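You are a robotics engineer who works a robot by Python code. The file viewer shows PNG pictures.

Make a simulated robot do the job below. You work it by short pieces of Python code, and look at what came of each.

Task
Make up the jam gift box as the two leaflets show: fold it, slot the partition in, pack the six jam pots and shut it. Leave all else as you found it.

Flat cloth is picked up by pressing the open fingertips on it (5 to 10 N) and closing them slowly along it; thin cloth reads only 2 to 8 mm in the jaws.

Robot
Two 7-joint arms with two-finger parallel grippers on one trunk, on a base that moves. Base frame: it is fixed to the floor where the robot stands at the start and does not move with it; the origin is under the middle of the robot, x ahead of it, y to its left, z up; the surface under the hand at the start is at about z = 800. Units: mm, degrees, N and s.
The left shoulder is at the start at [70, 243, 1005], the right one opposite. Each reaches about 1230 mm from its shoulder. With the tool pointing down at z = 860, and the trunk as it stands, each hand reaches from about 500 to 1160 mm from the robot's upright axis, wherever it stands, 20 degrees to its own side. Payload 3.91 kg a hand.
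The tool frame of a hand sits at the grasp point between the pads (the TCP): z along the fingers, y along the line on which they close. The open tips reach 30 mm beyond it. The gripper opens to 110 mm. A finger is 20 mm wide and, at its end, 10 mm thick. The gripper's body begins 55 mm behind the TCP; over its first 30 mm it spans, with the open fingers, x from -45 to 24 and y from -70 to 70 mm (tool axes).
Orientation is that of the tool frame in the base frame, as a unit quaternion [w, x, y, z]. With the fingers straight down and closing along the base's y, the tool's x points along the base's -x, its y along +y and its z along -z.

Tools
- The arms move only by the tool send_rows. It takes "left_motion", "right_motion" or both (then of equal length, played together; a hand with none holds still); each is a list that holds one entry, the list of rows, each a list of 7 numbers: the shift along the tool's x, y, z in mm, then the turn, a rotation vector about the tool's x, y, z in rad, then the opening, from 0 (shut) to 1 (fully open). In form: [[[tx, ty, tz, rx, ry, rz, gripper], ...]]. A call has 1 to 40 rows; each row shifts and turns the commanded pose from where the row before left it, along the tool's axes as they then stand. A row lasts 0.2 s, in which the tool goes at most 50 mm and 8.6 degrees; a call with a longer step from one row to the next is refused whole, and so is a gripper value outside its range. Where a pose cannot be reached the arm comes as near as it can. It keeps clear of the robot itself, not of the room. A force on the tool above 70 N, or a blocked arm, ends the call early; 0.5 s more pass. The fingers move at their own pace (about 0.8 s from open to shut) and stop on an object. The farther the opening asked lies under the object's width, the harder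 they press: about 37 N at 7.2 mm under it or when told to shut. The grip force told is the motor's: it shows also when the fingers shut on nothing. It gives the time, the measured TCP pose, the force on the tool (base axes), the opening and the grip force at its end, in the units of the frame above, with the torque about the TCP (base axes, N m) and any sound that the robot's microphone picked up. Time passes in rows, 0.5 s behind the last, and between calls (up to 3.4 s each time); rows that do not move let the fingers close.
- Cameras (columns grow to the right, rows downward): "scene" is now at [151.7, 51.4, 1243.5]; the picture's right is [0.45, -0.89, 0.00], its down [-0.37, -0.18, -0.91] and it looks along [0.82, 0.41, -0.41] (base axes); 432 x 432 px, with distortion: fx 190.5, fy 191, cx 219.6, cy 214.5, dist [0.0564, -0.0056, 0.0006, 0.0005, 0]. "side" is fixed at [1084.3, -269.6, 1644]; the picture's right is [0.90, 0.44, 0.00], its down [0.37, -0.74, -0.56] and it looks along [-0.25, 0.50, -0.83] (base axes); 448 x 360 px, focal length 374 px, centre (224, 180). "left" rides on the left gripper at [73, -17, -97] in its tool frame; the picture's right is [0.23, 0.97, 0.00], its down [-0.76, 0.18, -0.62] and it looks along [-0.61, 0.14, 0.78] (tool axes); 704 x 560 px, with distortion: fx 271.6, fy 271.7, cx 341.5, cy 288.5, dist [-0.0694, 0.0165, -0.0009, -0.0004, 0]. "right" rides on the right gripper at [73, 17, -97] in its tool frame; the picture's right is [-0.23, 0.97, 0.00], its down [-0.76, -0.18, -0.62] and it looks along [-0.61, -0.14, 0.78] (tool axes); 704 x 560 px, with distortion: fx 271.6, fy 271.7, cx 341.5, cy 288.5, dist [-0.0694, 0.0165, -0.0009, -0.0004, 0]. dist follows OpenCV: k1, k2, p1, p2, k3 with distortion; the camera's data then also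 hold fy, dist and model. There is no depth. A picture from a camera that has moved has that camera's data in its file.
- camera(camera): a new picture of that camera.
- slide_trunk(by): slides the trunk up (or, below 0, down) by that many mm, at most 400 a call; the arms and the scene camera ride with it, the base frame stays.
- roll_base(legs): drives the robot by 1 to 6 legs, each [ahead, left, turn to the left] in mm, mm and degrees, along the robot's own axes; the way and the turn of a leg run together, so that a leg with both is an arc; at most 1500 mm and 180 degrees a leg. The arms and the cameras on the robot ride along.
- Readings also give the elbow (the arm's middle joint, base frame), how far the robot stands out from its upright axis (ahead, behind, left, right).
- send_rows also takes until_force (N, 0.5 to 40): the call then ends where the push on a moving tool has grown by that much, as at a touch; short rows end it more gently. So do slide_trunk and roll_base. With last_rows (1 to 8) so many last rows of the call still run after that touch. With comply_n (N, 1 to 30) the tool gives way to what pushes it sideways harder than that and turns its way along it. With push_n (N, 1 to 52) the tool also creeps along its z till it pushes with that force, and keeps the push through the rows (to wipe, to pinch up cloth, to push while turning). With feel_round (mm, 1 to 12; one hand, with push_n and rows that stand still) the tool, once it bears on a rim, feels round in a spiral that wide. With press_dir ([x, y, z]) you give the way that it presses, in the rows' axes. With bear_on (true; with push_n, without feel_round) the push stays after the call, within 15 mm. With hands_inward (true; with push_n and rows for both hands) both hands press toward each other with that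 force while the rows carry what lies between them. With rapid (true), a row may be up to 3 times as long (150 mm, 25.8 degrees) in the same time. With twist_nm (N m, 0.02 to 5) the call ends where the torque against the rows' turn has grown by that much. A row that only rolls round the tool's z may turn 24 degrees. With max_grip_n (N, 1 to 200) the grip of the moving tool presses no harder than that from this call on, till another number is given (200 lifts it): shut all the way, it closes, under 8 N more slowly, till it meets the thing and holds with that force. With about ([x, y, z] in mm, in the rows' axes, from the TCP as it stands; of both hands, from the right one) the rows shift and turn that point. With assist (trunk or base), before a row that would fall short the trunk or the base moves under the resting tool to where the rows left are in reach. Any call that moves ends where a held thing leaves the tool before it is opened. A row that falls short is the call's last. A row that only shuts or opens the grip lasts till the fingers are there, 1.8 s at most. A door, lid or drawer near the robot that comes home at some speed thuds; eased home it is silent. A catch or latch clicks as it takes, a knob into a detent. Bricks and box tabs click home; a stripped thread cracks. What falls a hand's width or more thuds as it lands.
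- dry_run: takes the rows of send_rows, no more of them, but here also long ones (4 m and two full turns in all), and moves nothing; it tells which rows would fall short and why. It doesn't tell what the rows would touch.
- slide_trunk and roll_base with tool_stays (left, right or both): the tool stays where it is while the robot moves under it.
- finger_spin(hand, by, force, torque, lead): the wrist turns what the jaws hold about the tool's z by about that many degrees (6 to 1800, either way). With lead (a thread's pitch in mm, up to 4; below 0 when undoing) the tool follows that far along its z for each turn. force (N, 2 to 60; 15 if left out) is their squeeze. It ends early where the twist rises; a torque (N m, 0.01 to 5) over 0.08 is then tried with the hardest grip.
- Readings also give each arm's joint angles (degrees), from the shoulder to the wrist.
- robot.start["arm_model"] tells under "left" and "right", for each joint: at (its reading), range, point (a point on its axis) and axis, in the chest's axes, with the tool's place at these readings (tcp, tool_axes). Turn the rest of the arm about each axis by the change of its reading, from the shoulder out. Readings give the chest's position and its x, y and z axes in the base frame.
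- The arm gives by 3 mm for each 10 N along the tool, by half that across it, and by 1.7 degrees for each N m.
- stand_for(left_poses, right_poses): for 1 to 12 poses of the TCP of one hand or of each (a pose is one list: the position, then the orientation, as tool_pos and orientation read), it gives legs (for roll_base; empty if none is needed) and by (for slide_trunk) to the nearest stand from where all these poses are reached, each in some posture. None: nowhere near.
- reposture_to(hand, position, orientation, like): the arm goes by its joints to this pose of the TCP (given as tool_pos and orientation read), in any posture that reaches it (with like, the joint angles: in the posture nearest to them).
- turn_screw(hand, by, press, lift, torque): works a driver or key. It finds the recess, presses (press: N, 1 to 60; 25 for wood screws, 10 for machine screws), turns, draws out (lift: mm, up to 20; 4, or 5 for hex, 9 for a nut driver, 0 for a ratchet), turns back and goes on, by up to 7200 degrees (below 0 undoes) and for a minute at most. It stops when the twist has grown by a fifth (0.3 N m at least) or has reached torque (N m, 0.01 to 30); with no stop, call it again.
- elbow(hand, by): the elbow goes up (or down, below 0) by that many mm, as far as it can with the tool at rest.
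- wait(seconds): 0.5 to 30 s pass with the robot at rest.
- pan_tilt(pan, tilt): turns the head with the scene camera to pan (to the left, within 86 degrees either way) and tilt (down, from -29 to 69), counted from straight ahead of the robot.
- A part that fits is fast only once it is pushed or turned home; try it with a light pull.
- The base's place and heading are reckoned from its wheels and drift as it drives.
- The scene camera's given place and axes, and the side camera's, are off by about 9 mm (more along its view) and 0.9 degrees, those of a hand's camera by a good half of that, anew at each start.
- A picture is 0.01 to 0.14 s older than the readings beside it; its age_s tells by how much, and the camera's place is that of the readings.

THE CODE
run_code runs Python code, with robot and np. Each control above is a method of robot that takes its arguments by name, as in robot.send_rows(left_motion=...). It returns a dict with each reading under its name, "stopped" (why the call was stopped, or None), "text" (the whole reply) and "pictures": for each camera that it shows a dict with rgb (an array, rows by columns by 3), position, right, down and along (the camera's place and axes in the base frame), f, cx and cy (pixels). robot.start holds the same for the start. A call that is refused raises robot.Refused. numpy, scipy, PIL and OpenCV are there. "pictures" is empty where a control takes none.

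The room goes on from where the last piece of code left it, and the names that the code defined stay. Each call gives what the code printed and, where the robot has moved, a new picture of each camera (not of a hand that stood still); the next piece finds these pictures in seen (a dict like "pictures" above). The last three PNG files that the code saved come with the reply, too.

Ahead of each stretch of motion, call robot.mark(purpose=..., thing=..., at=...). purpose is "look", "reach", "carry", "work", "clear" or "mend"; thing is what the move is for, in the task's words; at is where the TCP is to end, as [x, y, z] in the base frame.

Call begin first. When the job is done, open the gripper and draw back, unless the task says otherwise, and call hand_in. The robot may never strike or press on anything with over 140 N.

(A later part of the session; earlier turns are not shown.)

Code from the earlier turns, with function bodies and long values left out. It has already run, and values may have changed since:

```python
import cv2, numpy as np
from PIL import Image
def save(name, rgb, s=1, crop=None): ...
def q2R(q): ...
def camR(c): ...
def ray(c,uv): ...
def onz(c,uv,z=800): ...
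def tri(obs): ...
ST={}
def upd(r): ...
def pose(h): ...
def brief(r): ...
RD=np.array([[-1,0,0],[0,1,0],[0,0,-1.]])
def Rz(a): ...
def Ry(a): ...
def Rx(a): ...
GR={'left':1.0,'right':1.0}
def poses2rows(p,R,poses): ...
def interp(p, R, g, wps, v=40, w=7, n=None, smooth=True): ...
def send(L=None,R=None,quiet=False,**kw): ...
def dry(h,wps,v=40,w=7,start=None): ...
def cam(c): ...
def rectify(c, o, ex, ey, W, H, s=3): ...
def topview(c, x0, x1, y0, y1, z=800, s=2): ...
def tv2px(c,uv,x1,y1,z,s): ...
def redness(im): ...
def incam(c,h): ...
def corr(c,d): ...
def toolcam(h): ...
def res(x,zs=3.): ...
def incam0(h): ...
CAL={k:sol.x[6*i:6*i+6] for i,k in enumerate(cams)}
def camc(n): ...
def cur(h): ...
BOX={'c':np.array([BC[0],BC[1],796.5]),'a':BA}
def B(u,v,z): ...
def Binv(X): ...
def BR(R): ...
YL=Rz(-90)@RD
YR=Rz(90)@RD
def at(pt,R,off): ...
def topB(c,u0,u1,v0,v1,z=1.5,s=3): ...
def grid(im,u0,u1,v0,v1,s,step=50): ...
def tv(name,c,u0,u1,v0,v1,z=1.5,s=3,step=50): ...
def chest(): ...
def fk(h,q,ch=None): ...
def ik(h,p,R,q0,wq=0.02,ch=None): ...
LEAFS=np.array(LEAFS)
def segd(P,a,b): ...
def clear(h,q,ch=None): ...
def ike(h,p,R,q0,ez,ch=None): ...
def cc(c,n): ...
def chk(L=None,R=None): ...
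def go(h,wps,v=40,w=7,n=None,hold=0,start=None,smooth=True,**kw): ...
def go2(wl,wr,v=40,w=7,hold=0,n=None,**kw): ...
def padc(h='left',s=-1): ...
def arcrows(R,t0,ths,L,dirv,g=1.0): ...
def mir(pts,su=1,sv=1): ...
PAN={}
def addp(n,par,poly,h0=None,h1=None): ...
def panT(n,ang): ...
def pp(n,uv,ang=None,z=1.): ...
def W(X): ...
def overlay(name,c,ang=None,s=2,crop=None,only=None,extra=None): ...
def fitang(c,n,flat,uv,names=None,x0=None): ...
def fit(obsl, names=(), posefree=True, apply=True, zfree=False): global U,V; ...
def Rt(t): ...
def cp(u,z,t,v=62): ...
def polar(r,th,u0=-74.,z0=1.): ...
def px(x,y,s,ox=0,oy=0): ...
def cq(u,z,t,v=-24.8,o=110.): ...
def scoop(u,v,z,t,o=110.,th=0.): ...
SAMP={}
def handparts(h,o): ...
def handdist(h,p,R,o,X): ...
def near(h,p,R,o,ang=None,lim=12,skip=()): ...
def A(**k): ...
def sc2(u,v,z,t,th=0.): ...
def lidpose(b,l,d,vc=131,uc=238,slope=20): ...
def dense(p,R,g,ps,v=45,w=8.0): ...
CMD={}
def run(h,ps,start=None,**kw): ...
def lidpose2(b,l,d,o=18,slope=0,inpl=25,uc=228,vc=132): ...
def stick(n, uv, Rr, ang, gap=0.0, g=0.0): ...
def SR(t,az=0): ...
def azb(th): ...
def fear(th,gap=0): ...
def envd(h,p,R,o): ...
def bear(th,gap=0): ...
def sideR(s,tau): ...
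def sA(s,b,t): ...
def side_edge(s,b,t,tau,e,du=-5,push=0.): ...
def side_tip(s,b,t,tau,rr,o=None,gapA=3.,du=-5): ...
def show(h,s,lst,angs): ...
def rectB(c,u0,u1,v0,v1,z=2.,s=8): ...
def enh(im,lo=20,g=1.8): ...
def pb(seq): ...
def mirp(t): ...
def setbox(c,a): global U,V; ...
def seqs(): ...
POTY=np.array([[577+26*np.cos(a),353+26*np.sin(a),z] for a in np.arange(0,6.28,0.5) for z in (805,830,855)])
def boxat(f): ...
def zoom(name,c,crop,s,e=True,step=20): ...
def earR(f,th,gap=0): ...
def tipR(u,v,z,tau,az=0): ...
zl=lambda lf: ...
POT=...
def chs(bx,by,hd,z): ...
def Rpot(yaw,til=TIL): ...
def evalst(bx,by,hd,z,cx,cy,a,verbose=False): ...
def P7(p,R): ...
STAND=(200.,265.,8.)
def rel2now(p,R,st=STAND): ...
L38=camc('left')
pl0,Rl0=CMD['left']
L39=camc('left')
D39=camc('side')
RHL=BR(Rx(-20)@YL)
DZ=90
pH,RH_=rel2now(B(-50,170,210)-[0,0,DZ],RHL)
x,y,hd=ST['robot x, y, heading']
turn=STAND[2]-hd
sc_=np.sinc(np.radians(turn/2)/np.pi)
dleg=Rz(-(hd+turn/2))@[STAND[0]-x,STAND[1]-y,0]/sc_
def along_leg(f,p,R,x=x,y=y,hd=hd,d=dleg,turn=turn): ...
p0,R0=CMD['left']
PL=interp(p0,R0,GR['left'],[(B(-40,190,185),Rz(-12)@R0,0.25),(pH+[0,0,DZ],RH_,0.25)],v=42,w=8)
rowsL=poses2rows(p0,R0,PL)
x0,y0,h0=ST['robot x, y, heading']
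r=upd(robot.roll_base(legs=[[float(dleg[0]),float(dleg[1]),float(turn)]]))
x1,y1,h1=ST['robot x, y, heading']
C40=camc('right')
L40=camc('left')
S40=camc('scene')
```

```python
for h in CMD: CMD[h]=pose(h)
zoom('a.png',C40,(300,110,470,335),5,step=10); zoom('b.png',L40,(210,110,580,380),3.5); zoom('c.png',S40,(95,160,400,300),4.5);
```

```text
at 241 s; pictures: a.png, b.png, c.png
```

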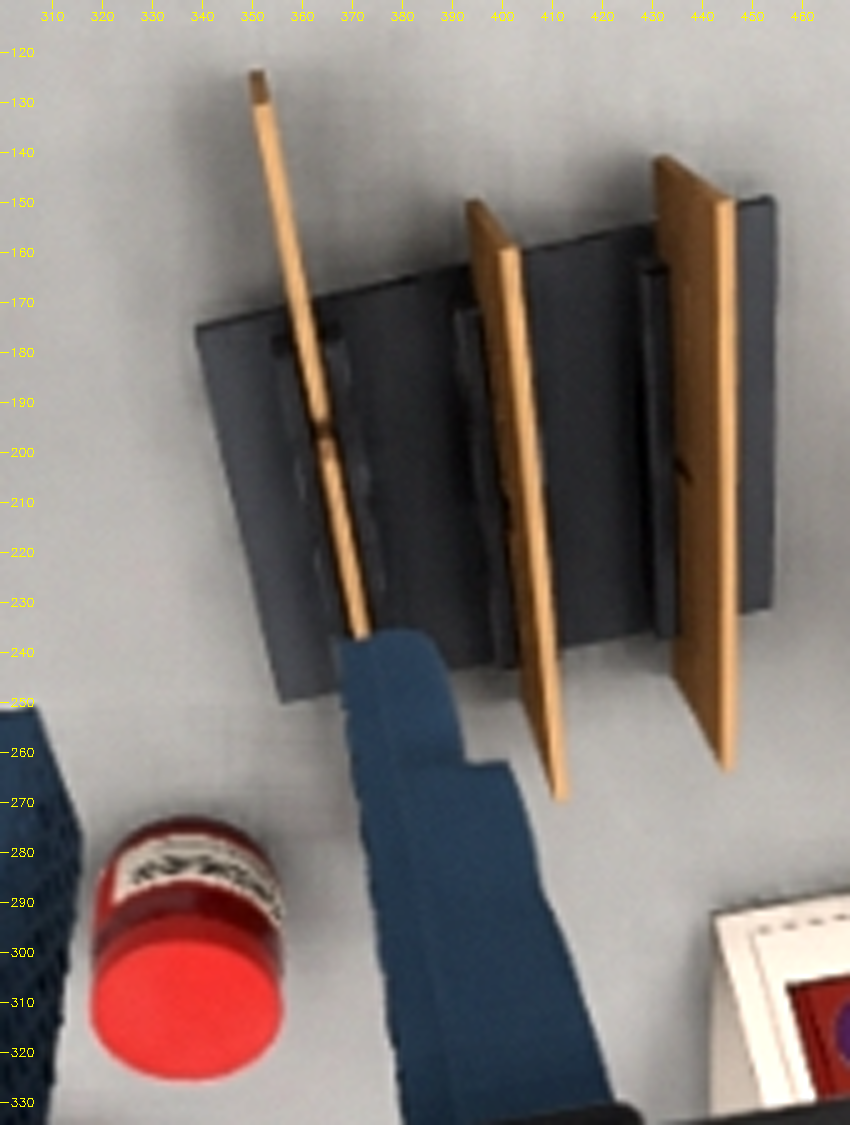

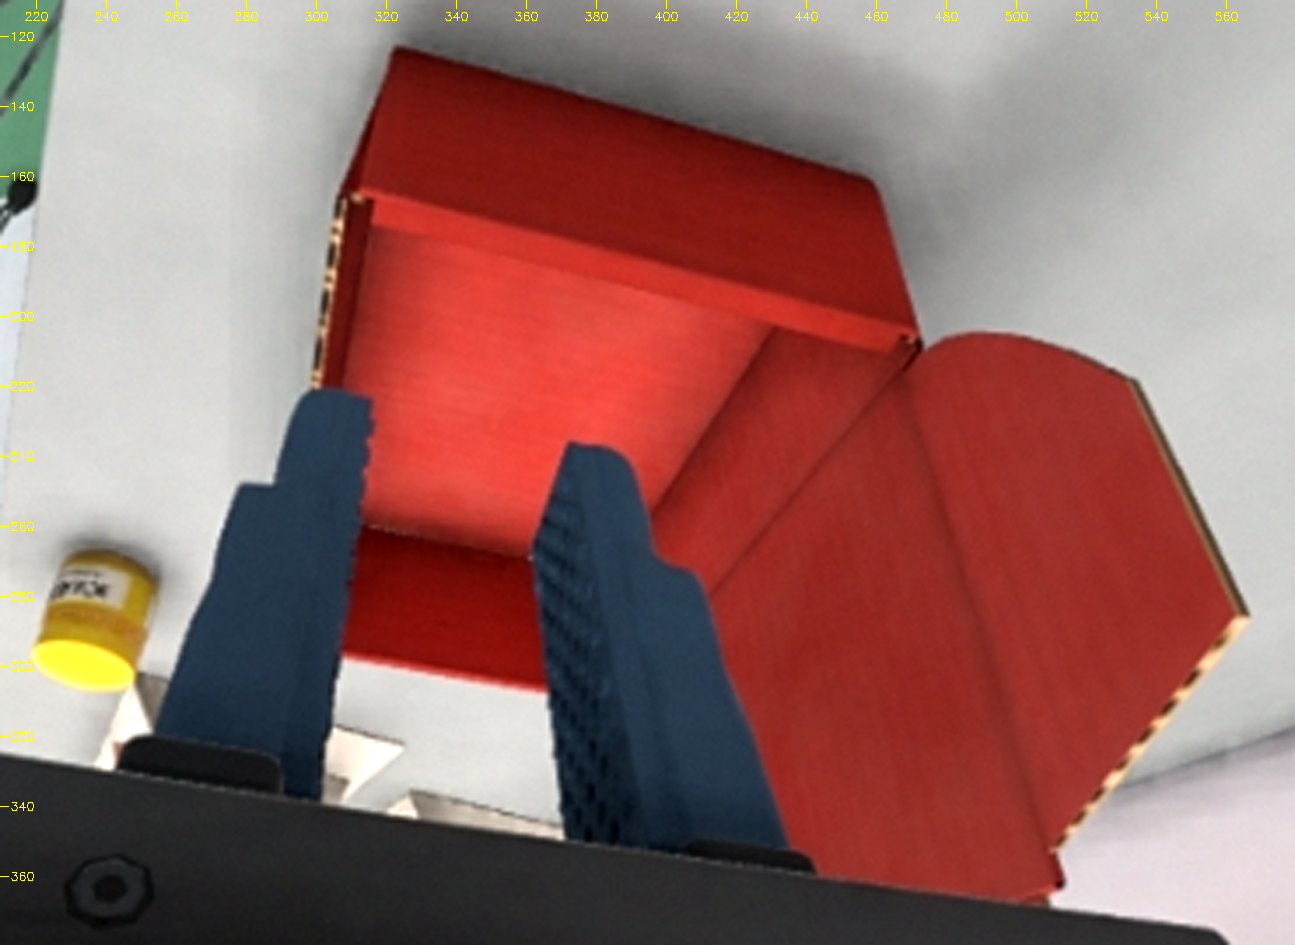

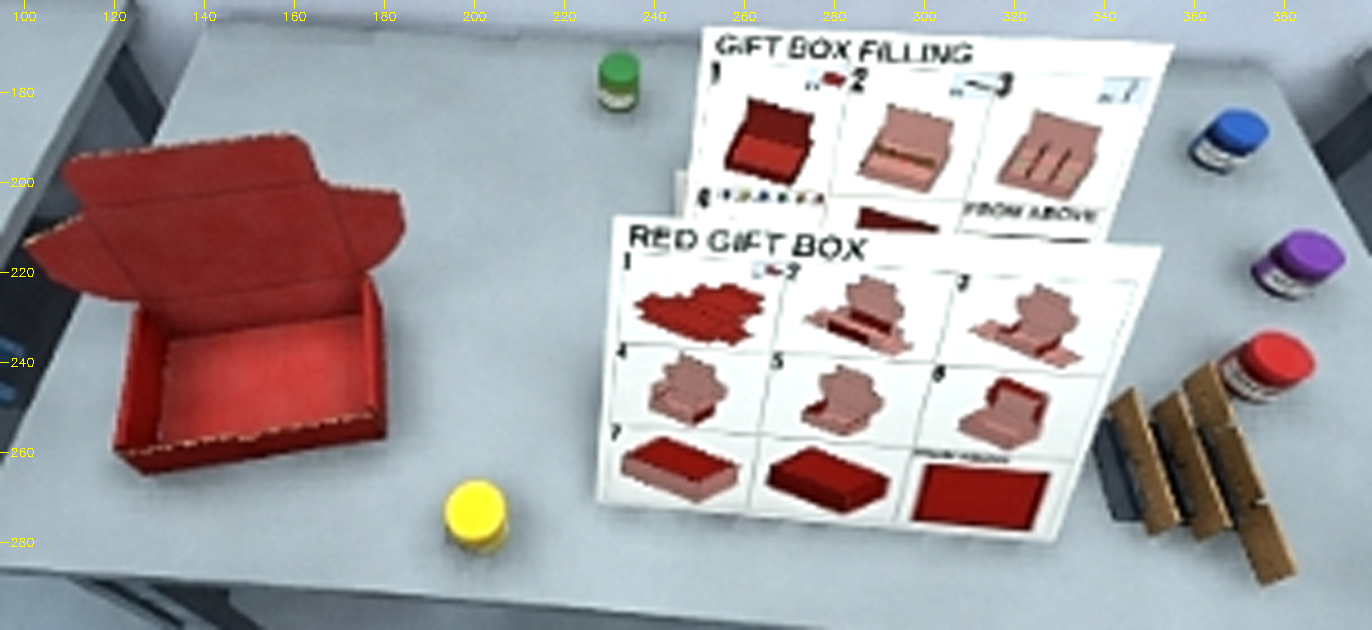

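```python
def vert(c,pb,pt,zb):
    Xb=onz(c,pb,zb)[0]; d=ray(c,pt)[0]; o=np.array(c['position']); t=(Xb[:2]-o[:2])@d[:2]/(d[:2]@d[:2]); return Xb,o+t*d
for zb in (804,806):
    print(zb,vert(C40,(394.3,149.6),(401,158.8),zb),vert(C40,(431.8,141),(444.3,149.6),zb))
for z in (846,850):
    for k,uv in [('Lnear',(352,130.5)),('Lslot',(364.3,196.5)),('Lmid',(371.5,237)),('2near',(401,158.8)),('2far',(411.8,269.5)),('1near',(444.3,149.6)),('1far',(445,263.5))]: print(z,k,onz(C40,uv,z)[0][:2])
for k,uv in [('1near',(444.3,149.6)),('1far',(445,263.5)),('2near',(401,158.8)),('2far',(411.8,269.5)),('Lnear',(352,130.5)),('Lslot',(364.3,196.5))]:
    sp={'1near':(356.3,276.5),'1far':(346,246),'2near':(368,276),'2far':(356,246.5),'Lnear':(382.3,287),'Lslot':(375,270.8)}[k]
    print(k,tri([(C40,uv),(S40,sp)]))
print('red',onz(C40,(337,311.5),854),tri([(C40,(337,311.5)),(S40,(378.8,238.7))]))
for k,uv in [('purple',(385.8,215.5)),('blue',(370,188)),('green',(232.2,174.3)),('yellow',(200.3,273))]: print(k,onz(S40,uv,854)[0],POT[k])
obs=[(L40,'outL',(-75,116),(322.3,123)),(L40,'outL',(75,116),(459.5,160.5)),(L40,'outL',(-75,185),(311.5,163)),(L40,'outL',(75,185),(471,203.5)),(L40,'dustL',(265,165),(564.5,286)),(L40,'dustL',(207,165),(533,217.5)),(L40,'dustL',(284,104),(511,353)),(L40,'front',(-142,113),(307,165))]
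fit(obs,['lid','dustL','front'],apply=False)
```

```text
804 (array([ 579.99, -300.93,  804.  ]), array([ 579.96, -300.87,  845.31])) (array([ 581.86, -261.21,  804.  ]), array([ 581.69, -261.04,  847.49]))
806 (array([ 579.52, -301.16,  806.  ]), array([ 579.49, -301.1 ,  847.05])) (array([ 581.38, -261.69,  806.  ]), array([ 581.21, -261.52,  849.21]))
846 Lnear [ 544.3  -339.42]
846 Lslot [ 605.97 -342.61]
846 Lmid [ 653.04 -345.26]
846 2near [ 579.77 -300.96]
846 2far [ 709.5  -306.97]
846 1near [ 582.11 -260.62]
846 1far [ 711.52 -266.94]
850 Lnear [ 543.73 -339.38]
850 Lslot [ 604.5  -342.53]
850 Lmid [ 650.89 -345.14]
850 2near [ 578.69 -301.49]
850 2far [ 706.51 -307.41]
850 1near [ 580.99 -261.74]
850 1far [ 708.5  -267.96]
1near (array([ 580.67, -260.24,  843.78]), [2.246985353787147, 0.5514304503969637])
1far (array([ 709.93, -266.5 ,  844.95]), [1.6267181584732626, 0.4517100834836746])
2near (array([ 580.22, -301.17,  848.34]), [1.1827437903227684, 0.29871505165573486])
2far (array([ 708.58, -306.61,  845.  ]), [1.1252213642930096, 0.3189211075811405])
Lnear (array([ 544.36, -339.5 ,  843.31]), [0.382670370897682, 0.10124128755411718])
Lslot (array([ 607.21, -342.72,  839.99]), [0.9057182772194269, 0.24254870271859574])
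red [[ 744.92 -412.58  854.  ]] (array([ 748.62, -413.46,  847.74]), [1.1527609434462958, 0.377561993457956])
purple [ 866.84 -488.33  854.  ] (869, -505)
blue [1038.13 -486.7   854.  ] (1038, -500)
green [1129.32  223.47  854.  ] (1141, 215.8)
yellow [565.17 355.43 854.  ] (577, 353)
shift [-9.49  2.18  1.38 -0.  ] {'lid': 2.1, 'dustL': 8.4, 'front': 85.6} res [1.1 0.8 1.1 1.1 4.3 3.5 4.3 0. ]
at 241 s; pictures: none, as the robot has not moved
```

```python
fit(obs,['lid','dustL','front'])
# odometry moved by about (-7,+8) against the old numbers: shift the leaflet model likewise
LEAFS=LEAFS+np.array([-6,8,0]); POTY=POTY+np.array([-11,3,0])
POT.update(red=(746,-413),purple=(866,-490),blue=(1036,-487),green=(1130,223),yellow=(566,355.5),orange=(1132,-169))
SA=-2.8; SD=Rz(SA)@[1,0,0]; RS_=Rz(SA)@RD
pLs=np.array([544.3,-339.4,846])+SD*83     # grip point on the long strip's top edge
print(pLs)
gp=np.r_[pLs[:2],857.]
RIN=BR(YR)
way=[(np.r_[gp[:2],897],RS_,0.2),(gp,RS_,0.2),(gp+[0,0,70],RS_,0),(np.array([600,-260,1040.]),Rz(25)@RS_,0),(np.array([640,0,1100.]),Rz(70)@RS_,0),(np.array([670,330,1080.]),RIN,0),(B(-8,-15,200),RIN,0),(B(0,-15,55),RIN,0)]
rows=poses2rows(*CMD['right'],way); print(robot.dry_run(right_motion=[rows])['text'])
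```

```text
shift [-9.49  2.18  1.38 -0.  ] {'lid': 2.1, 'dustL': 8.4, 'front': 85.6} res [1.1 0.8 1.1 1.1 4.3 3.5 4.3 0. ]
[ 627.2  -343.45  846.  ]
right hand would fall short: row 5, 6 (row 5: joint 4 at its end (1 is at the shoulder); short by 122.0 mm and 20.0 degrees; another posture of the arm reaches the last pose; with assist the robot looks for a place from which the rows are in reach)
at 241 s; pictures: scene, side
```

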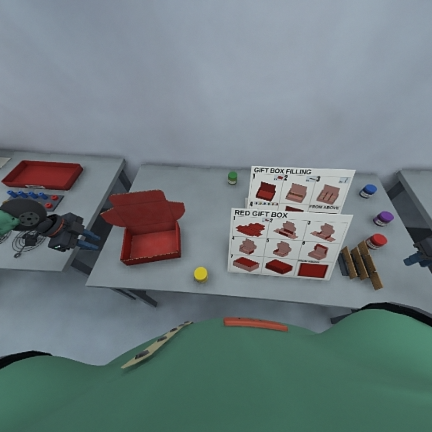

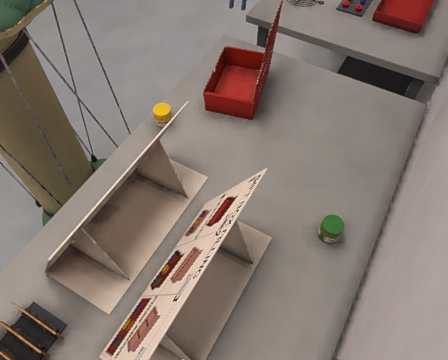

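```python
p_,R_,pts=fk('right',ST['right_joint angles']); print(np.round(pts),p_)
q=list(ST['right_joint angles']); q[3]=144; p_,R_,pts=fk('right',q); print(np.linalg.norm(pts[5]-pts[1]))
for xm,zm in [(740,1130),(790,1130),(840,1135)]:
    way=[(np.r_[gp[:2],897],RS_,0.2),(gp,RS_,0.2),(gp+[0,0,70],RS_,0),(np.array([680,-330,1080.]),Rz(15)@RS_,0),(np.array([xm-30,-200,zm]),Rz(35)@RS_,0),(np.array([xm,20,zm]),Rz(65)@RS_,0),(np.array([xm-30,250,zm]),Rz(90)@RS_,0),(np.array([715,430,1090.]),RIN,0),(B(-8,-15,200),RIN,0),(B(0,-15,55),RIN,0)]
    rows=poses2rows(*CMD['right'],way); print(xm,robot.dry_run(right_motion=[rows])['text'])
```

```text
[[ 283.  104. 1438.]
 [ 296.   19. 1438.]
 [ 258. -137. 1460.]
 [ 197. -512. 1490.]
 [ 327. -488. 1393.]
 [ 581. -363. 1206.]
 [ 582. -363. 1151.]] [ 582.11 -362.36 1015.96]
393.87798814904323
740 every row is in reach
790 every row is in reach
840 every row is in reach
at 241 s; pictures: scene, side
```

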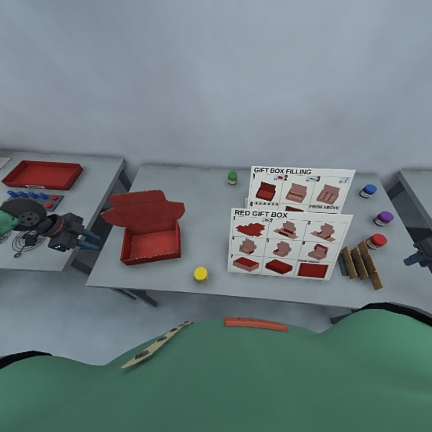

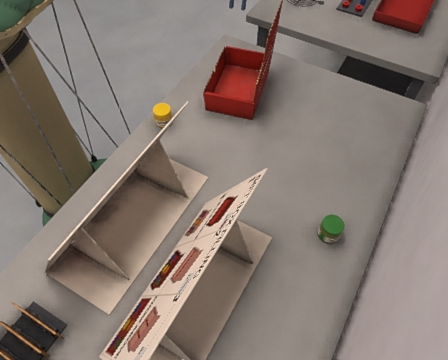

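```python
def goc(h,wps,**kw):
    # flowing move from the measured pose; keeps CMD
    st=kw.pop('start',None) or pose(h); v=kw.pop('v',42); w=kw.pop('w',8); n=kw.pop('n',None); hold=kw.pop('hold',0)
    ps=interp(st[0],st[1],GR[h],wps,v=v,w=w,n=n); ps+=[ps[-1]]*hold; rows=poses2rows(st[0],st[1],ps); k={('L' if h=='left' else 'R'):rows}
    chk(**k); r=send(**k,**kw); CMD[h]=ps[-1][:2] if not r['stopped'] else pose(h); return r
robot.mark(purpose='reach',thing='long partition strip',at=gp.round().tolist())
r=goc('right',[(np.r_[gp[:2],897],RS_,0.22)])
C41=camc('right'); zoom('a.png',C41,(250,20,470,350),3.3)
```

```text
t=243.4 stopped=None
 left p=[624.2, 734.1, 1012.8] z=[0.064, -0.339, -0.938] y=[0.982, 0.189, -0.001] F=[-0.2, -0.9, 0.2] M=[-0.01, -0.01, -0.03] open=27.0 gf=0.1 J=[76.0, 84.9, -107.1, 125.9, 86.4, -51.8, -50.9] el=[229.5, 1043.4, 1408.9]
 right p=[627.9, -343.7, 893.4] z=[0.004, 0.006, -1.0] y=[0.052, 0.999, 0.006] F=[0.2, 0.5, 0.5] M=[0.0, 0.02, 0.02] open=24.4 gf=0.1 J=[66.1, 99.4, -115.5, 117.6, 65.8, -45.1, 38.7] el=[318.2, -518.1, 1445.1]
 # right joints allow a turn about the tool's z of: [130.0, -210.0]
 # stops so far: 1, the hardest at 118 N
at 243 s; pictures: scene, right, side, a.png
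```

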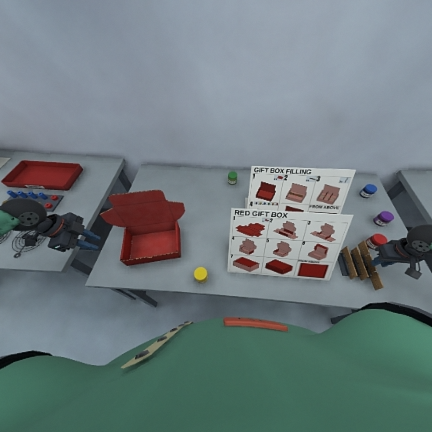

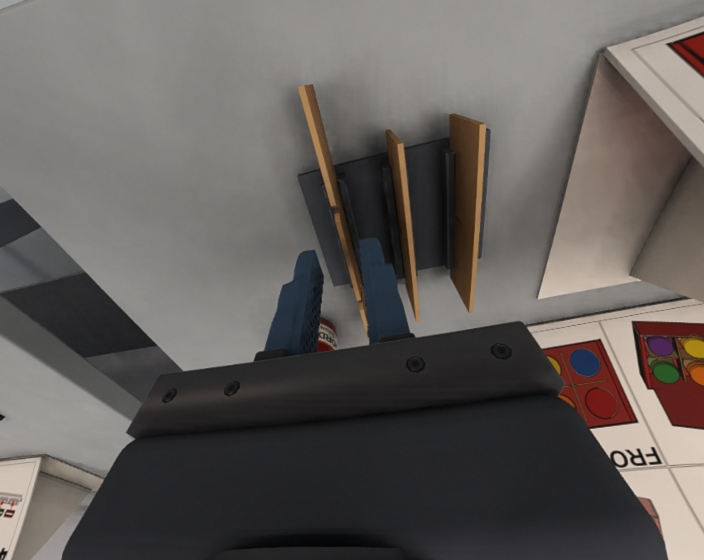

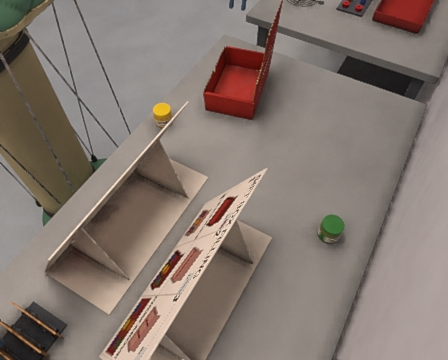

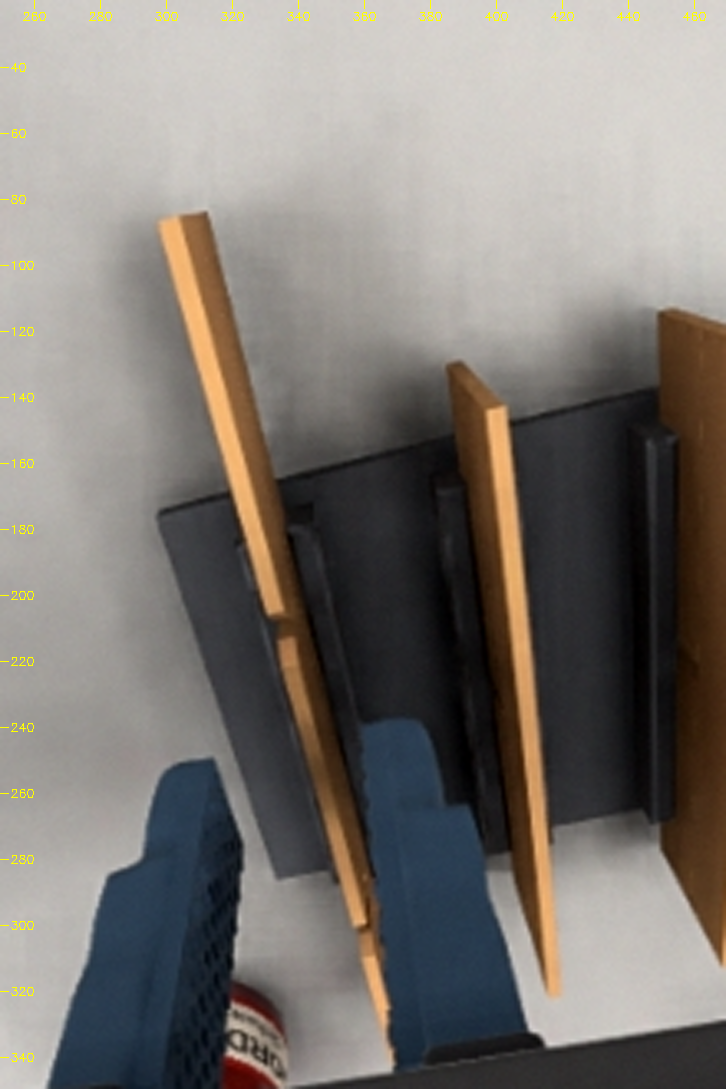

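```python
a=zoom(None,C41,(315,185,365,245),12,step=5); b=zoom(None,C41,(340,280,390,340),12,step=5); Image.fromarray(np.hstack([a,b])).save('a.png')
im=np.clip((C41['rgb'].astype(float)-20)*2.6,0,255).astype(np.uint8); zoom('b.png',dict(rgb=im),(430,100,500,320),5,e=False,step=10)
for k,u1,u2 in [('Lnear',(352,130.5),(301,86)),('2near',(401,158.8),(400.2,142.7)),('2far',(411.8,269.5),(417.3,321.3)),('2nearbot',(394.3,149.6),(387.7,129.7)),('Lnearbot',(351,124),(310,84))]:
    print(k,tri([(C40,u1),(C41,u2)]))
```

```text
Lnear (array([ 543.81, -339.  ,  847.37]), [0.615888157553246, 1.2374796723153487])
2near (array([ 577.07, -301.79,  856.48]), [0.6193445802369969, 1.2088254753729293])
2far (array([ 710.19, -306.69,  845.11]), [0.15053461979650082, 0.23361189095755633])
2nearbot (array([ 578.  , -301.48,  812.32]), [0.40160162837414054, 0.7000753350056119])
Lnearbot (array([ 543.68, -338.83,  805.5 ]), [0.560256446528127, 1.0029072754282935])
at 243 s; pictures: a.png, b.png
```

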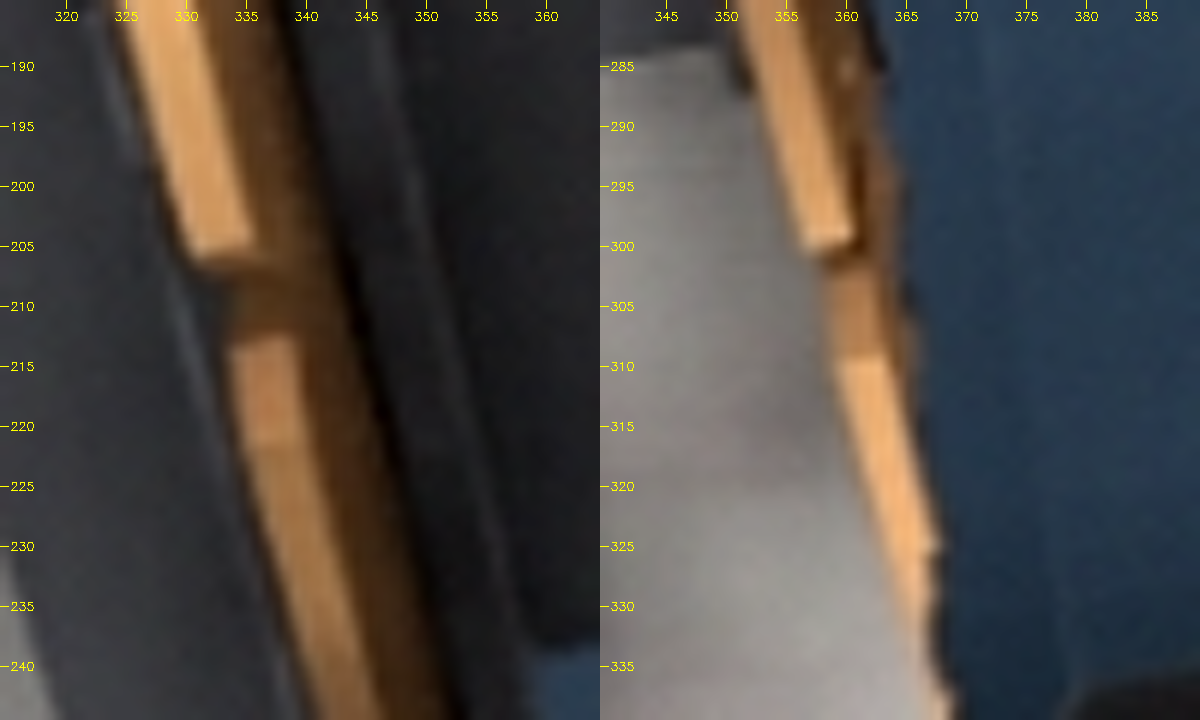

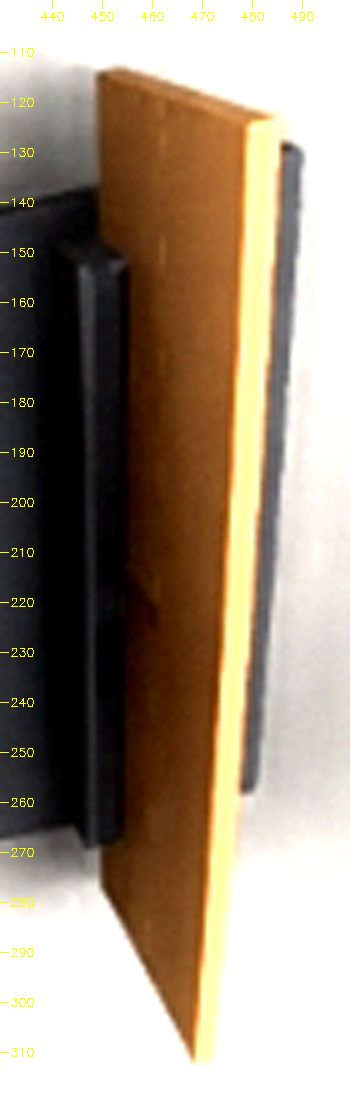

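```python
o=onz(C41,(301,86),846)[0]; print(o)
for uv in [(333,205.3),(337.5,221.5),(358.3,300),(361.3,309.3)]:
    X=onz(C41,uv,846)[0]; print(X,(X-o)@SD,(X-o)@(Rz(90)@SD))
X=onz(C41,(337.5,221.5),846)[0]; p,R=pose('right'); print('strip in tool',(X-p)@R,(o-p)@R)
print([onz(C41,uv,846)[0] for uv in [(482,123),(470.3,312),(400.2,142.7),(417.3,321.3)]])
```

```text
[ 543.49 -338.75  846.  ]
[ 601.29 -341.83  846.  ] 57.88181311548702 -0.2610835740774988
[ 611.5  -342.28  846.  ] 68.10095287998729 -0.20356083722746895
[ 674.45 -345.63  846.  ] 131.1386348268344 -0.4815973564488547
[ 684.08 -345.75  846.  ] 140.75753062628354 -0.12404735284791484
strip in tool [16.63  0.28 47.34] [84.73  0.27 47.08]
[array([ 581.34, -259.65,  846.  ]), array([ 711.15, -265.77,  846.  ]), array([ 579.54, -299.78,  846.  ]), array([ 709.25, -306.59,  846.  ])]
at 243 s; pictures: none, as the robot has not moved
```

```python
p0,R0=CMD['right']
ps=[(p0-[0,0,z],R0,g) for z,g in [(10,.2),(24,.18),(33,.16),(36,.12),(36,0),(36,0),(36,0)]]
r=run('right',ps,start=CMD['right'],max_grip_n=30)
C42=camc('right')
if r['right_opening']>1:
    robot.mark(purpose='carry',thing='long partition strip into the box',at=B(0,-15,55).round().tolist())
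    r=run('right',[(p0-[0,0,z],R0,0.) for z in (32,22,6,-14)],start=CMD['right'])
C43=camc('right'); save('a.png',np.hstack([C42['rgb'][30:370,250:500],C43['rgb'][30:370,250:500]]),3)
```

```text
t=245.4 stopped=None
 left p=[624.2, 734.4, 1012.7] z=[0.064, -0.339, -0.938] y=[0.982, 0.189, -0.001] F=[-1.0, 0.6, 0.0] M=[0.01, 0.01, -0.02] open=27.0 gf=0.1 J=[76.0, 85.0, -107.1, 125.9, 86.4, -51.8, -50.9] el=[226.0, 1043.3, 1405.7]
 right p=[626.1, -342.5, 858.0] z=[0.0, 0.004, -1.0] y=[0.048, 0.999, 0.004] F=[-0.2, 4.3, 0.3] M=[0.21, 0.0, 0.09] open=1.9 gf=28.2 J=[64.0, 95.9, -117.2, 114.8, 64.0, -41.6, 41.1] el=[350.8, -518.1, 1435.1]
 # left_mean force: [-0.35, -0.19, 0.31]
 # right_mean force: [0.14, 4.59, 0.02]
 # right joints allow a turn about the tool's z of: [130.0, -210.0]
 # stops so far: 1, the hardest at 118 N
t=246.7 stopped=None
 left p=[624.1, 734.4, 1013.2] z=[0.067, -0.339, -0.938] y=[0.982, 0.189, 0.002] F=[0.3, 0.4, 0.9] M=[-0.02, 0.01, -0.01] open=27.0 gf=0.0 J=[77.5, 85.1, -108.1, 126.1, 86.8, -52.2, -50.9] el=[225.2, 1042.9, 1404.8]
 right p=[627.3, -344.3, 908.1] z=[-0.0, -0.004, -1.0] y=[0.052, 0.999, -0.004] F=[-0.5, -0.3, -0.1] M=[0.02, -0.02, 0.02] open=1.9 gf=28.0 J=[65.8, 101.0, -113.2, 119.0, 66.9, -47.4, 37.5] el=[307.5, -517.2, 1449.3]
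 # right joints allow a turn about the tool's z of: [140.0, -210.0]
 # stops so far: 1, the hardest at 118 N
at 247 s; pictures: scene, right, side, a.png
```

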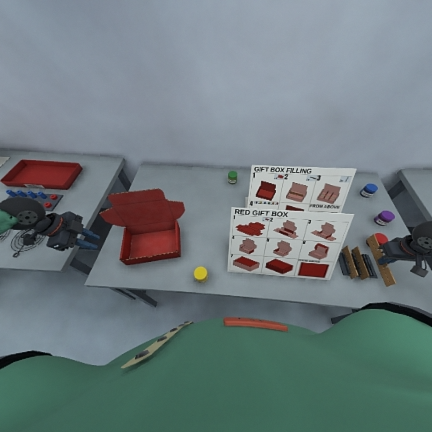

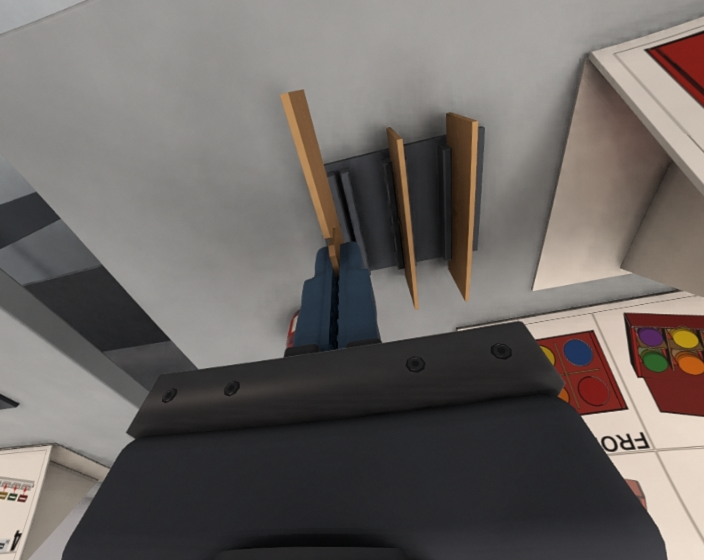

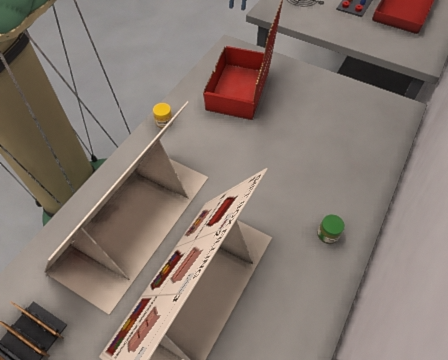

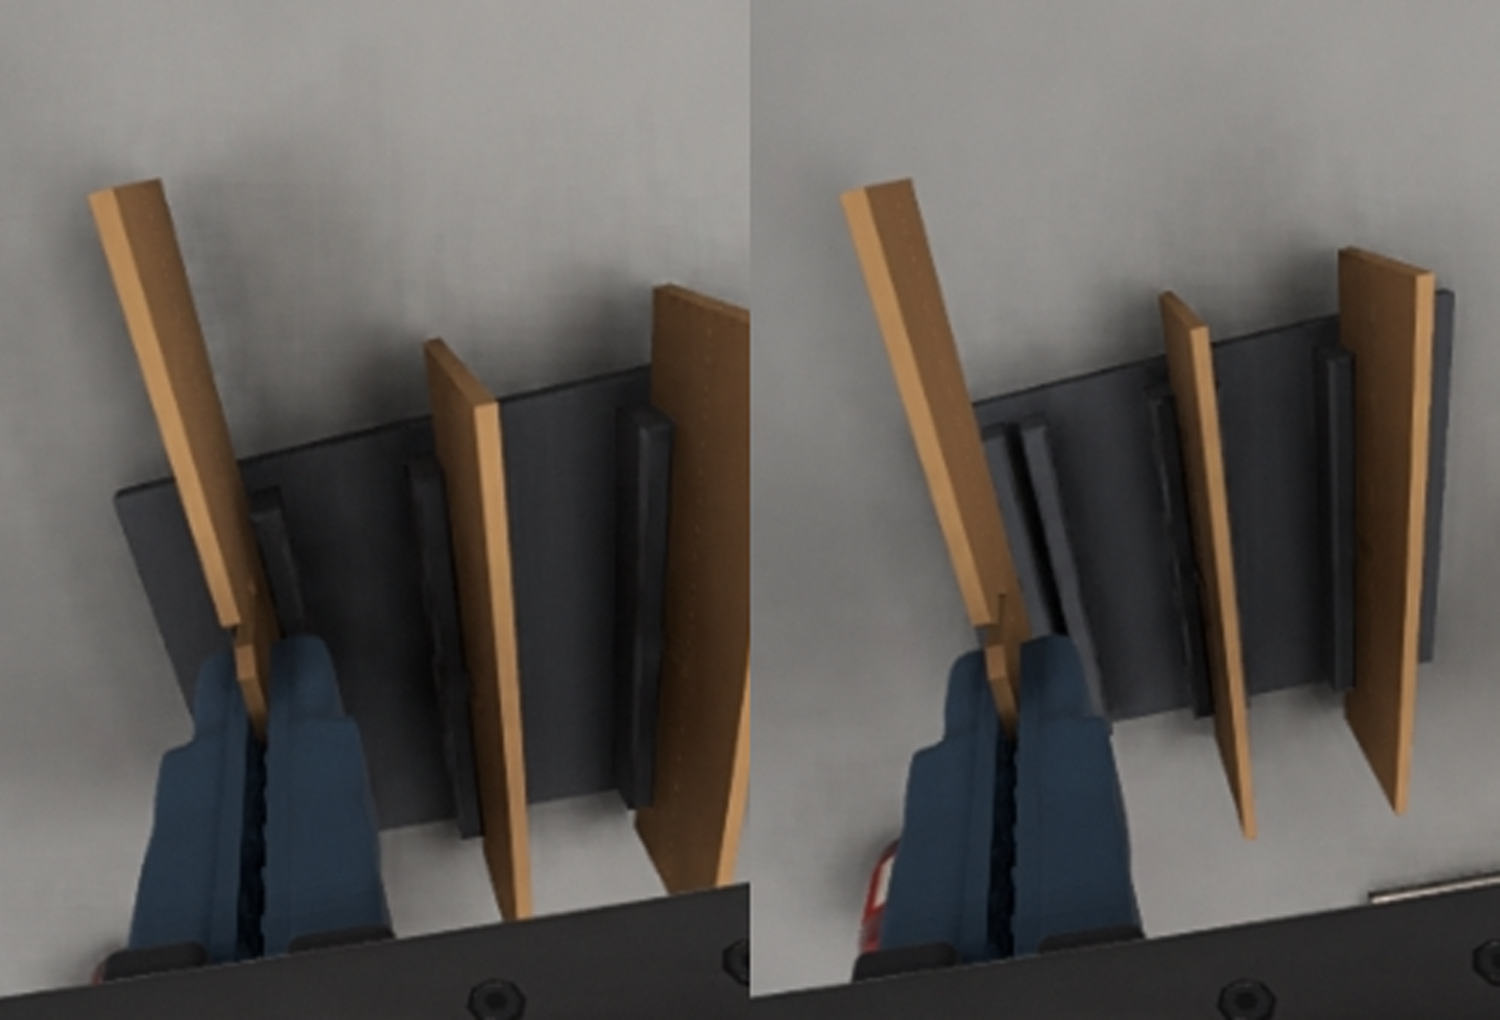

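```python
from scipy.spatial import cKDTree
LT=cKDTree(LEAFS); print(len(LEAFS))
def boxpts(ang=None): return np.vstack([W(pp(n,SAMP[n],ang)) for n in PAN])
def slab(x0,x1,z0,z1,n=12): return np.array([[x,0,z] for x in np.linspace(x0,x1,n) for z in np.linspace(z0,z1,4)])
def pathchk(h,ps,held=None,ez=None,every=1):
    BT=cKDTree(boxpts()); q=ST[h+'_joint angles']; out=[]
    for p,R,g in ps[::every]:
        hd=None
        if held is not None:
            X=p+held@R.T; hd=(round(LT.query(X)[0].min()),round(BT.query(X)[0].min()))
        o=max(g*110,0); d1=min(handdist(h,p,R,o,LEAFS).values()); d2=min(handdist(h,p,R,o,boxpts()).values())
        q,e=ik(h,p,R,q) if ez is None else ike(h,p,R,q,ez); c_=clear(h,q)
        out.append((np.round(p).astype(int).tolist(),'held',hd,'hand',round(d1),round(d2),'arm',c_['upper'],c_['fore'],'j',np.round(q).astype(int).tolist()))
    for o in out: print(*o)
HL=slab(-114.3,84.7,11.7,53.7,20)
RIN=BR(YR); print(BOX)
way=[(np.array([640,-345,1010.]),Rz(3)@RS_,0),(np.array([700,-300,1130.]),Rz(20)@RS_,0),(np.array([775,-140,1155.]),Rz(42)@RS_,0),(np.array([790,40,1155.]),Rz(65)@RS_,0),(np.array([755,270,1150.]),Rz(92)@RS_,0),(B(-5,-150,290),RIN,0),(B(-8,-50,200),RIN,0),(B(-4,-15,150),RIN,0)]
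ps=interp(*CMD['right'],0,way,v=48,w=8); print(len(ps)); pathchk('right',ps,HL,every=2)
rows=poses2rows(*CMD['right'],ps); print(robot.dry_run(right_motion=[rows])['text'])
```

```text
616
{'c': array([705.51, 587.18, 801.  ]), 'a': np.float64(11.378118203701268)}
28
[629, -344, 927] held (122, 794) hand 94 730 arm 505 140 j [66, 102, -112, 120, 68, -50, 36]
[640, -345, 1007] held (141, 789) hand 96 731 arm 520 170 j [69, 107, -104, 124, 74, -58, 29]
[678, -317, 1086] held (123, 739) hand 90 704 arm 518 197 j [72, 107, -96, 127, 79, -69, 20]
[717, -264, 1136] held (75, 669) hand 77 659 arm 502 216 j [75, 102, -91, 129, 82, -76, 15]
[756, -181, 1149] held (30, 570) hand 52 582 arm 465 218 j [77, 92, -89, 130, 82, -80, 13]
[779, -94, 1155] held (31, 469) hand 68 506 arm 418 227 j [78, 82, -89, 131, 82, -83, 12]
[787, -2, 1155] held (35, 366) hand 69 432 arm 363 228 j [78, 72, -89, 131, 81, -85, 11]
[782, 90, 1154] held (36, 269) hand 64 366 arm 305 225 j [79, 61, -89, 131, 80, -87, 11]
[769, 181, 1152] held (32, 185) hand 54 287 arm 254 221 j [79, 50, -90, 130, 80, -88, 10]
[755, 272, 1149] held (27, 133) hand 53 211 arm 224 217 j [80, 39, -91, 127, 79, -89, 7]
[742, 359, 1119] held (36, 87) hand 110 139 arm 205 190 j [78, 29, -93, 122, 77, -89, 6]
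[729, 444, 1087] held (121, 91) hand 141 66 arm 187 166 j [76, 19, -94, 115, 75, -88, 3]
[714, 511, 1025] held (187, 91) hand 175 23 arm 149 120 j [73, 11, -97, 107, 71, -85, 4]
[705, 562, 964] held (240, 40) hand 219 18 arm 111 82 j [69, 6, -100, 99, 68, -82, 3]
every row is in reach
at 247 s; pictures: scene, side
```

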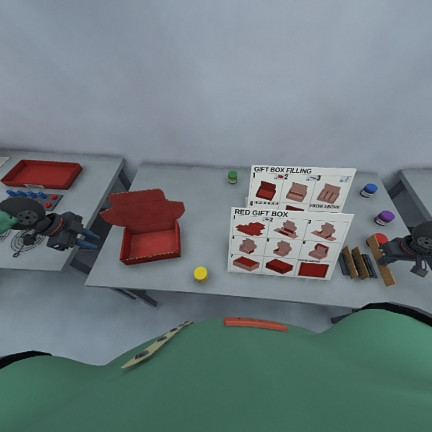

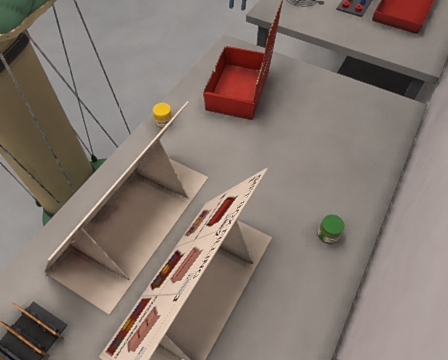

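```python
way=[(np.array([640,-345,1015.]),Rz(3)@RS_,0),(np.array([700,-300,1138.]),Rz(20)@RS_,0),(np.array([775,-140,1163.]),Rz(42)@RS_,0),(np.array([790,40,1163.]),Rz(65)@RS_,0),(np.array([752,280,1160.]),Rz(92)@RS_,0),(B(-14,-150,295),RIN,0),(B(-14,-50,200),RIN,0),(B(-6,-15,145),RIN,0)]
r=goc('right',way,v=48,start=CMD['right'])
C44=camc('right'); L44=camc('left'); S44=camc('scene')
p,R=pose('right'); strip=[p+R@[x,0,z] for x,z in[(84.7,11.7),(-114.3,11.7),(-114.3,53.7),(84.7,53.7)]]
overlay('a.png',C44,s=1.5,extra=[strip],only=['base','front','back','lid','outL','outR','inL','inR']); overlay('b.png',L44,s=1.5,extra=[strip],only=['base','front','back','lid','outL','outR','inL','inR'])
```

```text
t=253.3 stopped=None
 left p=[624.1, 737.1, 1012.4] z=[0.066, -0.34, -0.938] y=[0.982, 0.189, 0.001] F=[-0.3, -0.4, -0.3] M=[0.0, -0.02, 0.01] open=27.0 gf=0.1 J=[77.7, 85.0, -108.9, 126.6, 85.6, -51.7, -49.9] el=[226.1, 1043.5, 1411.1]
 right p=[705.3, 569.3, 944.4] z=[-0.0, 0.003, -1.0] y=[-0.981, -0.196, -0.0] F=[0.6, -0.5, 0.8] M=[0.01, 0.03, 0.01] open=1.9 gf=28.9 J=[66.8, 5.8, -99.6, 98.8, 64.5, -82.2, 3.8] el=[792.0, 75.9, 1222.8]
 # right joints allow a turn about the tool's z of: [200.0, -180.0]
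 # stops so far: 1, the hardest at 118 N
at 253 s; pictures: scene, right, side, a.png, b.png
```

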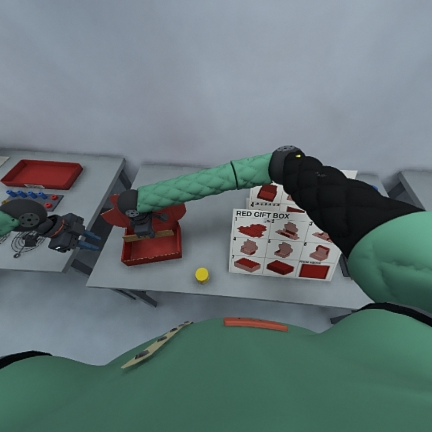

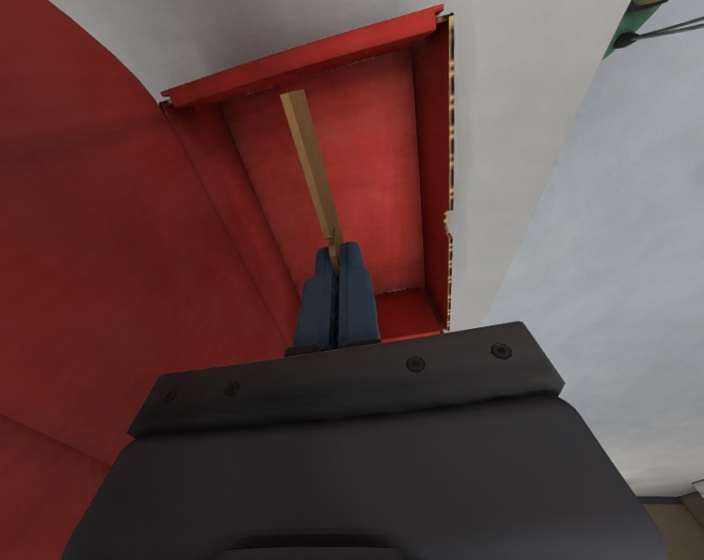

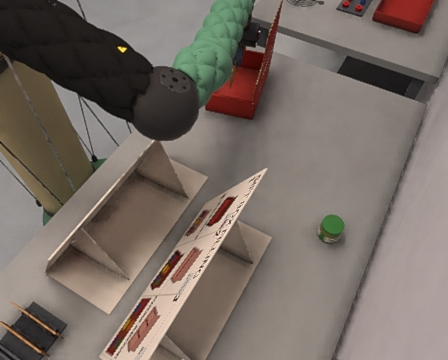

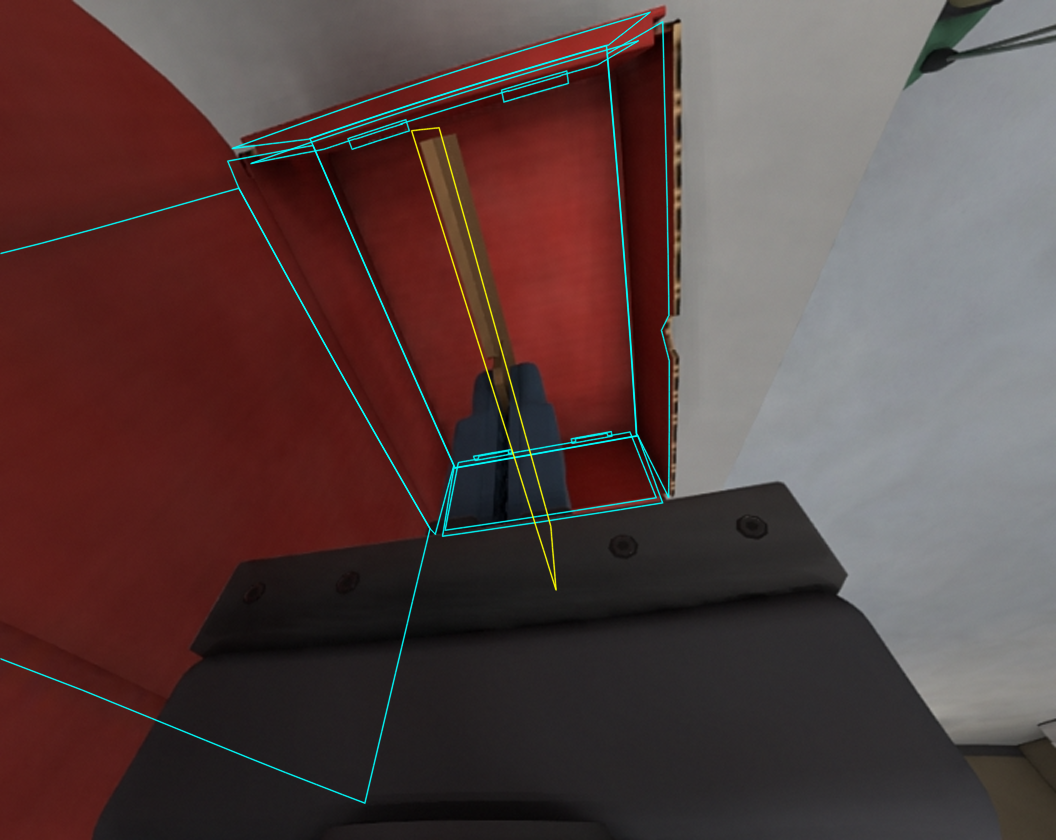

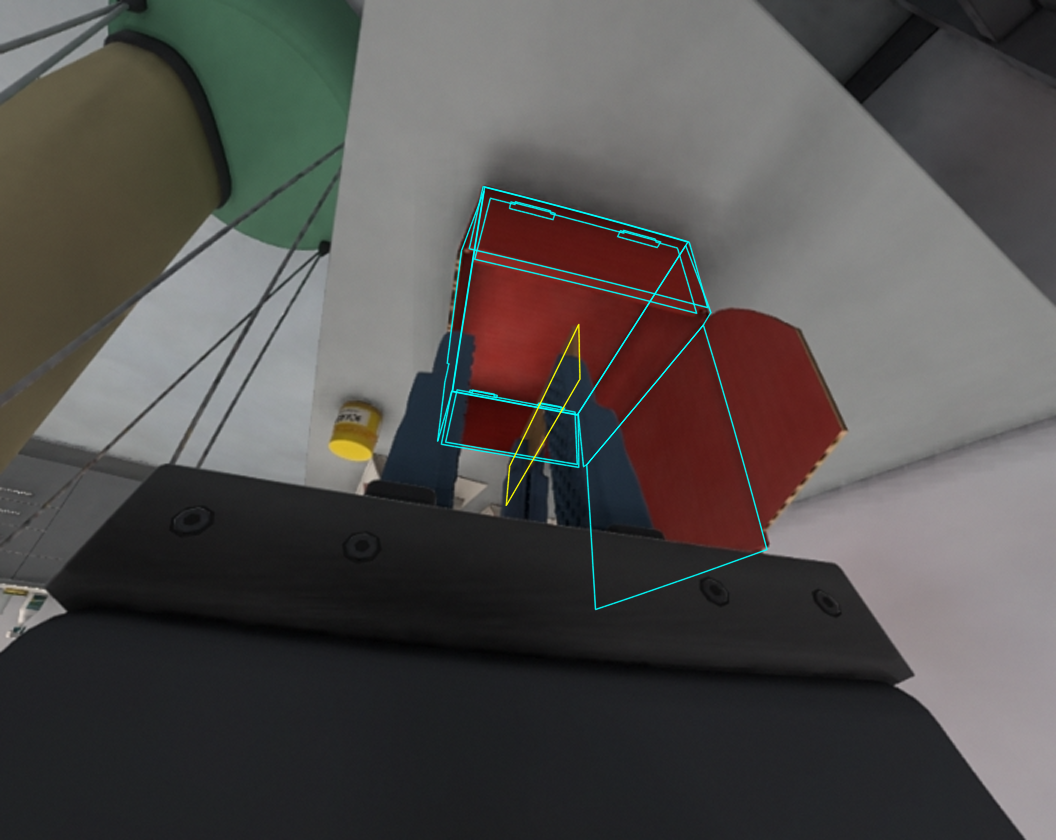

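```python
MT={}
for h in ('left','right'):
    r=robot.camera(camera=h); c=r['pictures'][h]; print([k for k in r if k!='pictures'][:30])
    if h+'_tool_pos' in r:
        p=np.array(r[h+'_tool_pos']); R=q2R(r[h+'_orientation']); print(p,pose(h)[0])
    else: p,R=pose(h)
    print((np.array(c['position'])-p)@R, np.round(R.T@camR(c),4).T.tolist(), c['position'])
print(CAL); print(C44['position'])
```

```text
['stopped', 'text', 'taken']
[ 72.93 -16.92 -96.7 ] [[0.2276, 0.9738, 0.0008], [-0.7617, 0.1785, -0.6229], [-0.6067, 0.1411, 0.7823]] [ 588.2  834.  1077.8]
['stopped', 'text', 'taken']
[ 72.62  20.02 -96.11] [[-0.226, 0.9741, 0.0012], [-0.7622, -0.1761, -0.623], [-0.6066, -0.1417, 0.7823]] [ 699.9  493.9 1040.3]
{'right': array([  1.52,  -3.12, -10.4 ,   0.01,  -0.29,   0.12]), 'left': array([-0.75,  0.88,  5.18, -0.21,  0.65,  0.07]), 'scene': array([-0.25,  2.12,  2.51, -0.63,  0.03,  0.82]), 'side': array([10.66,  1.4 , -3.83, -0.1 , -0.27, -0.23])}
[ 698.1   485.01 1046.47]
at 253 s; pictures: none, as the robot has not moved
```

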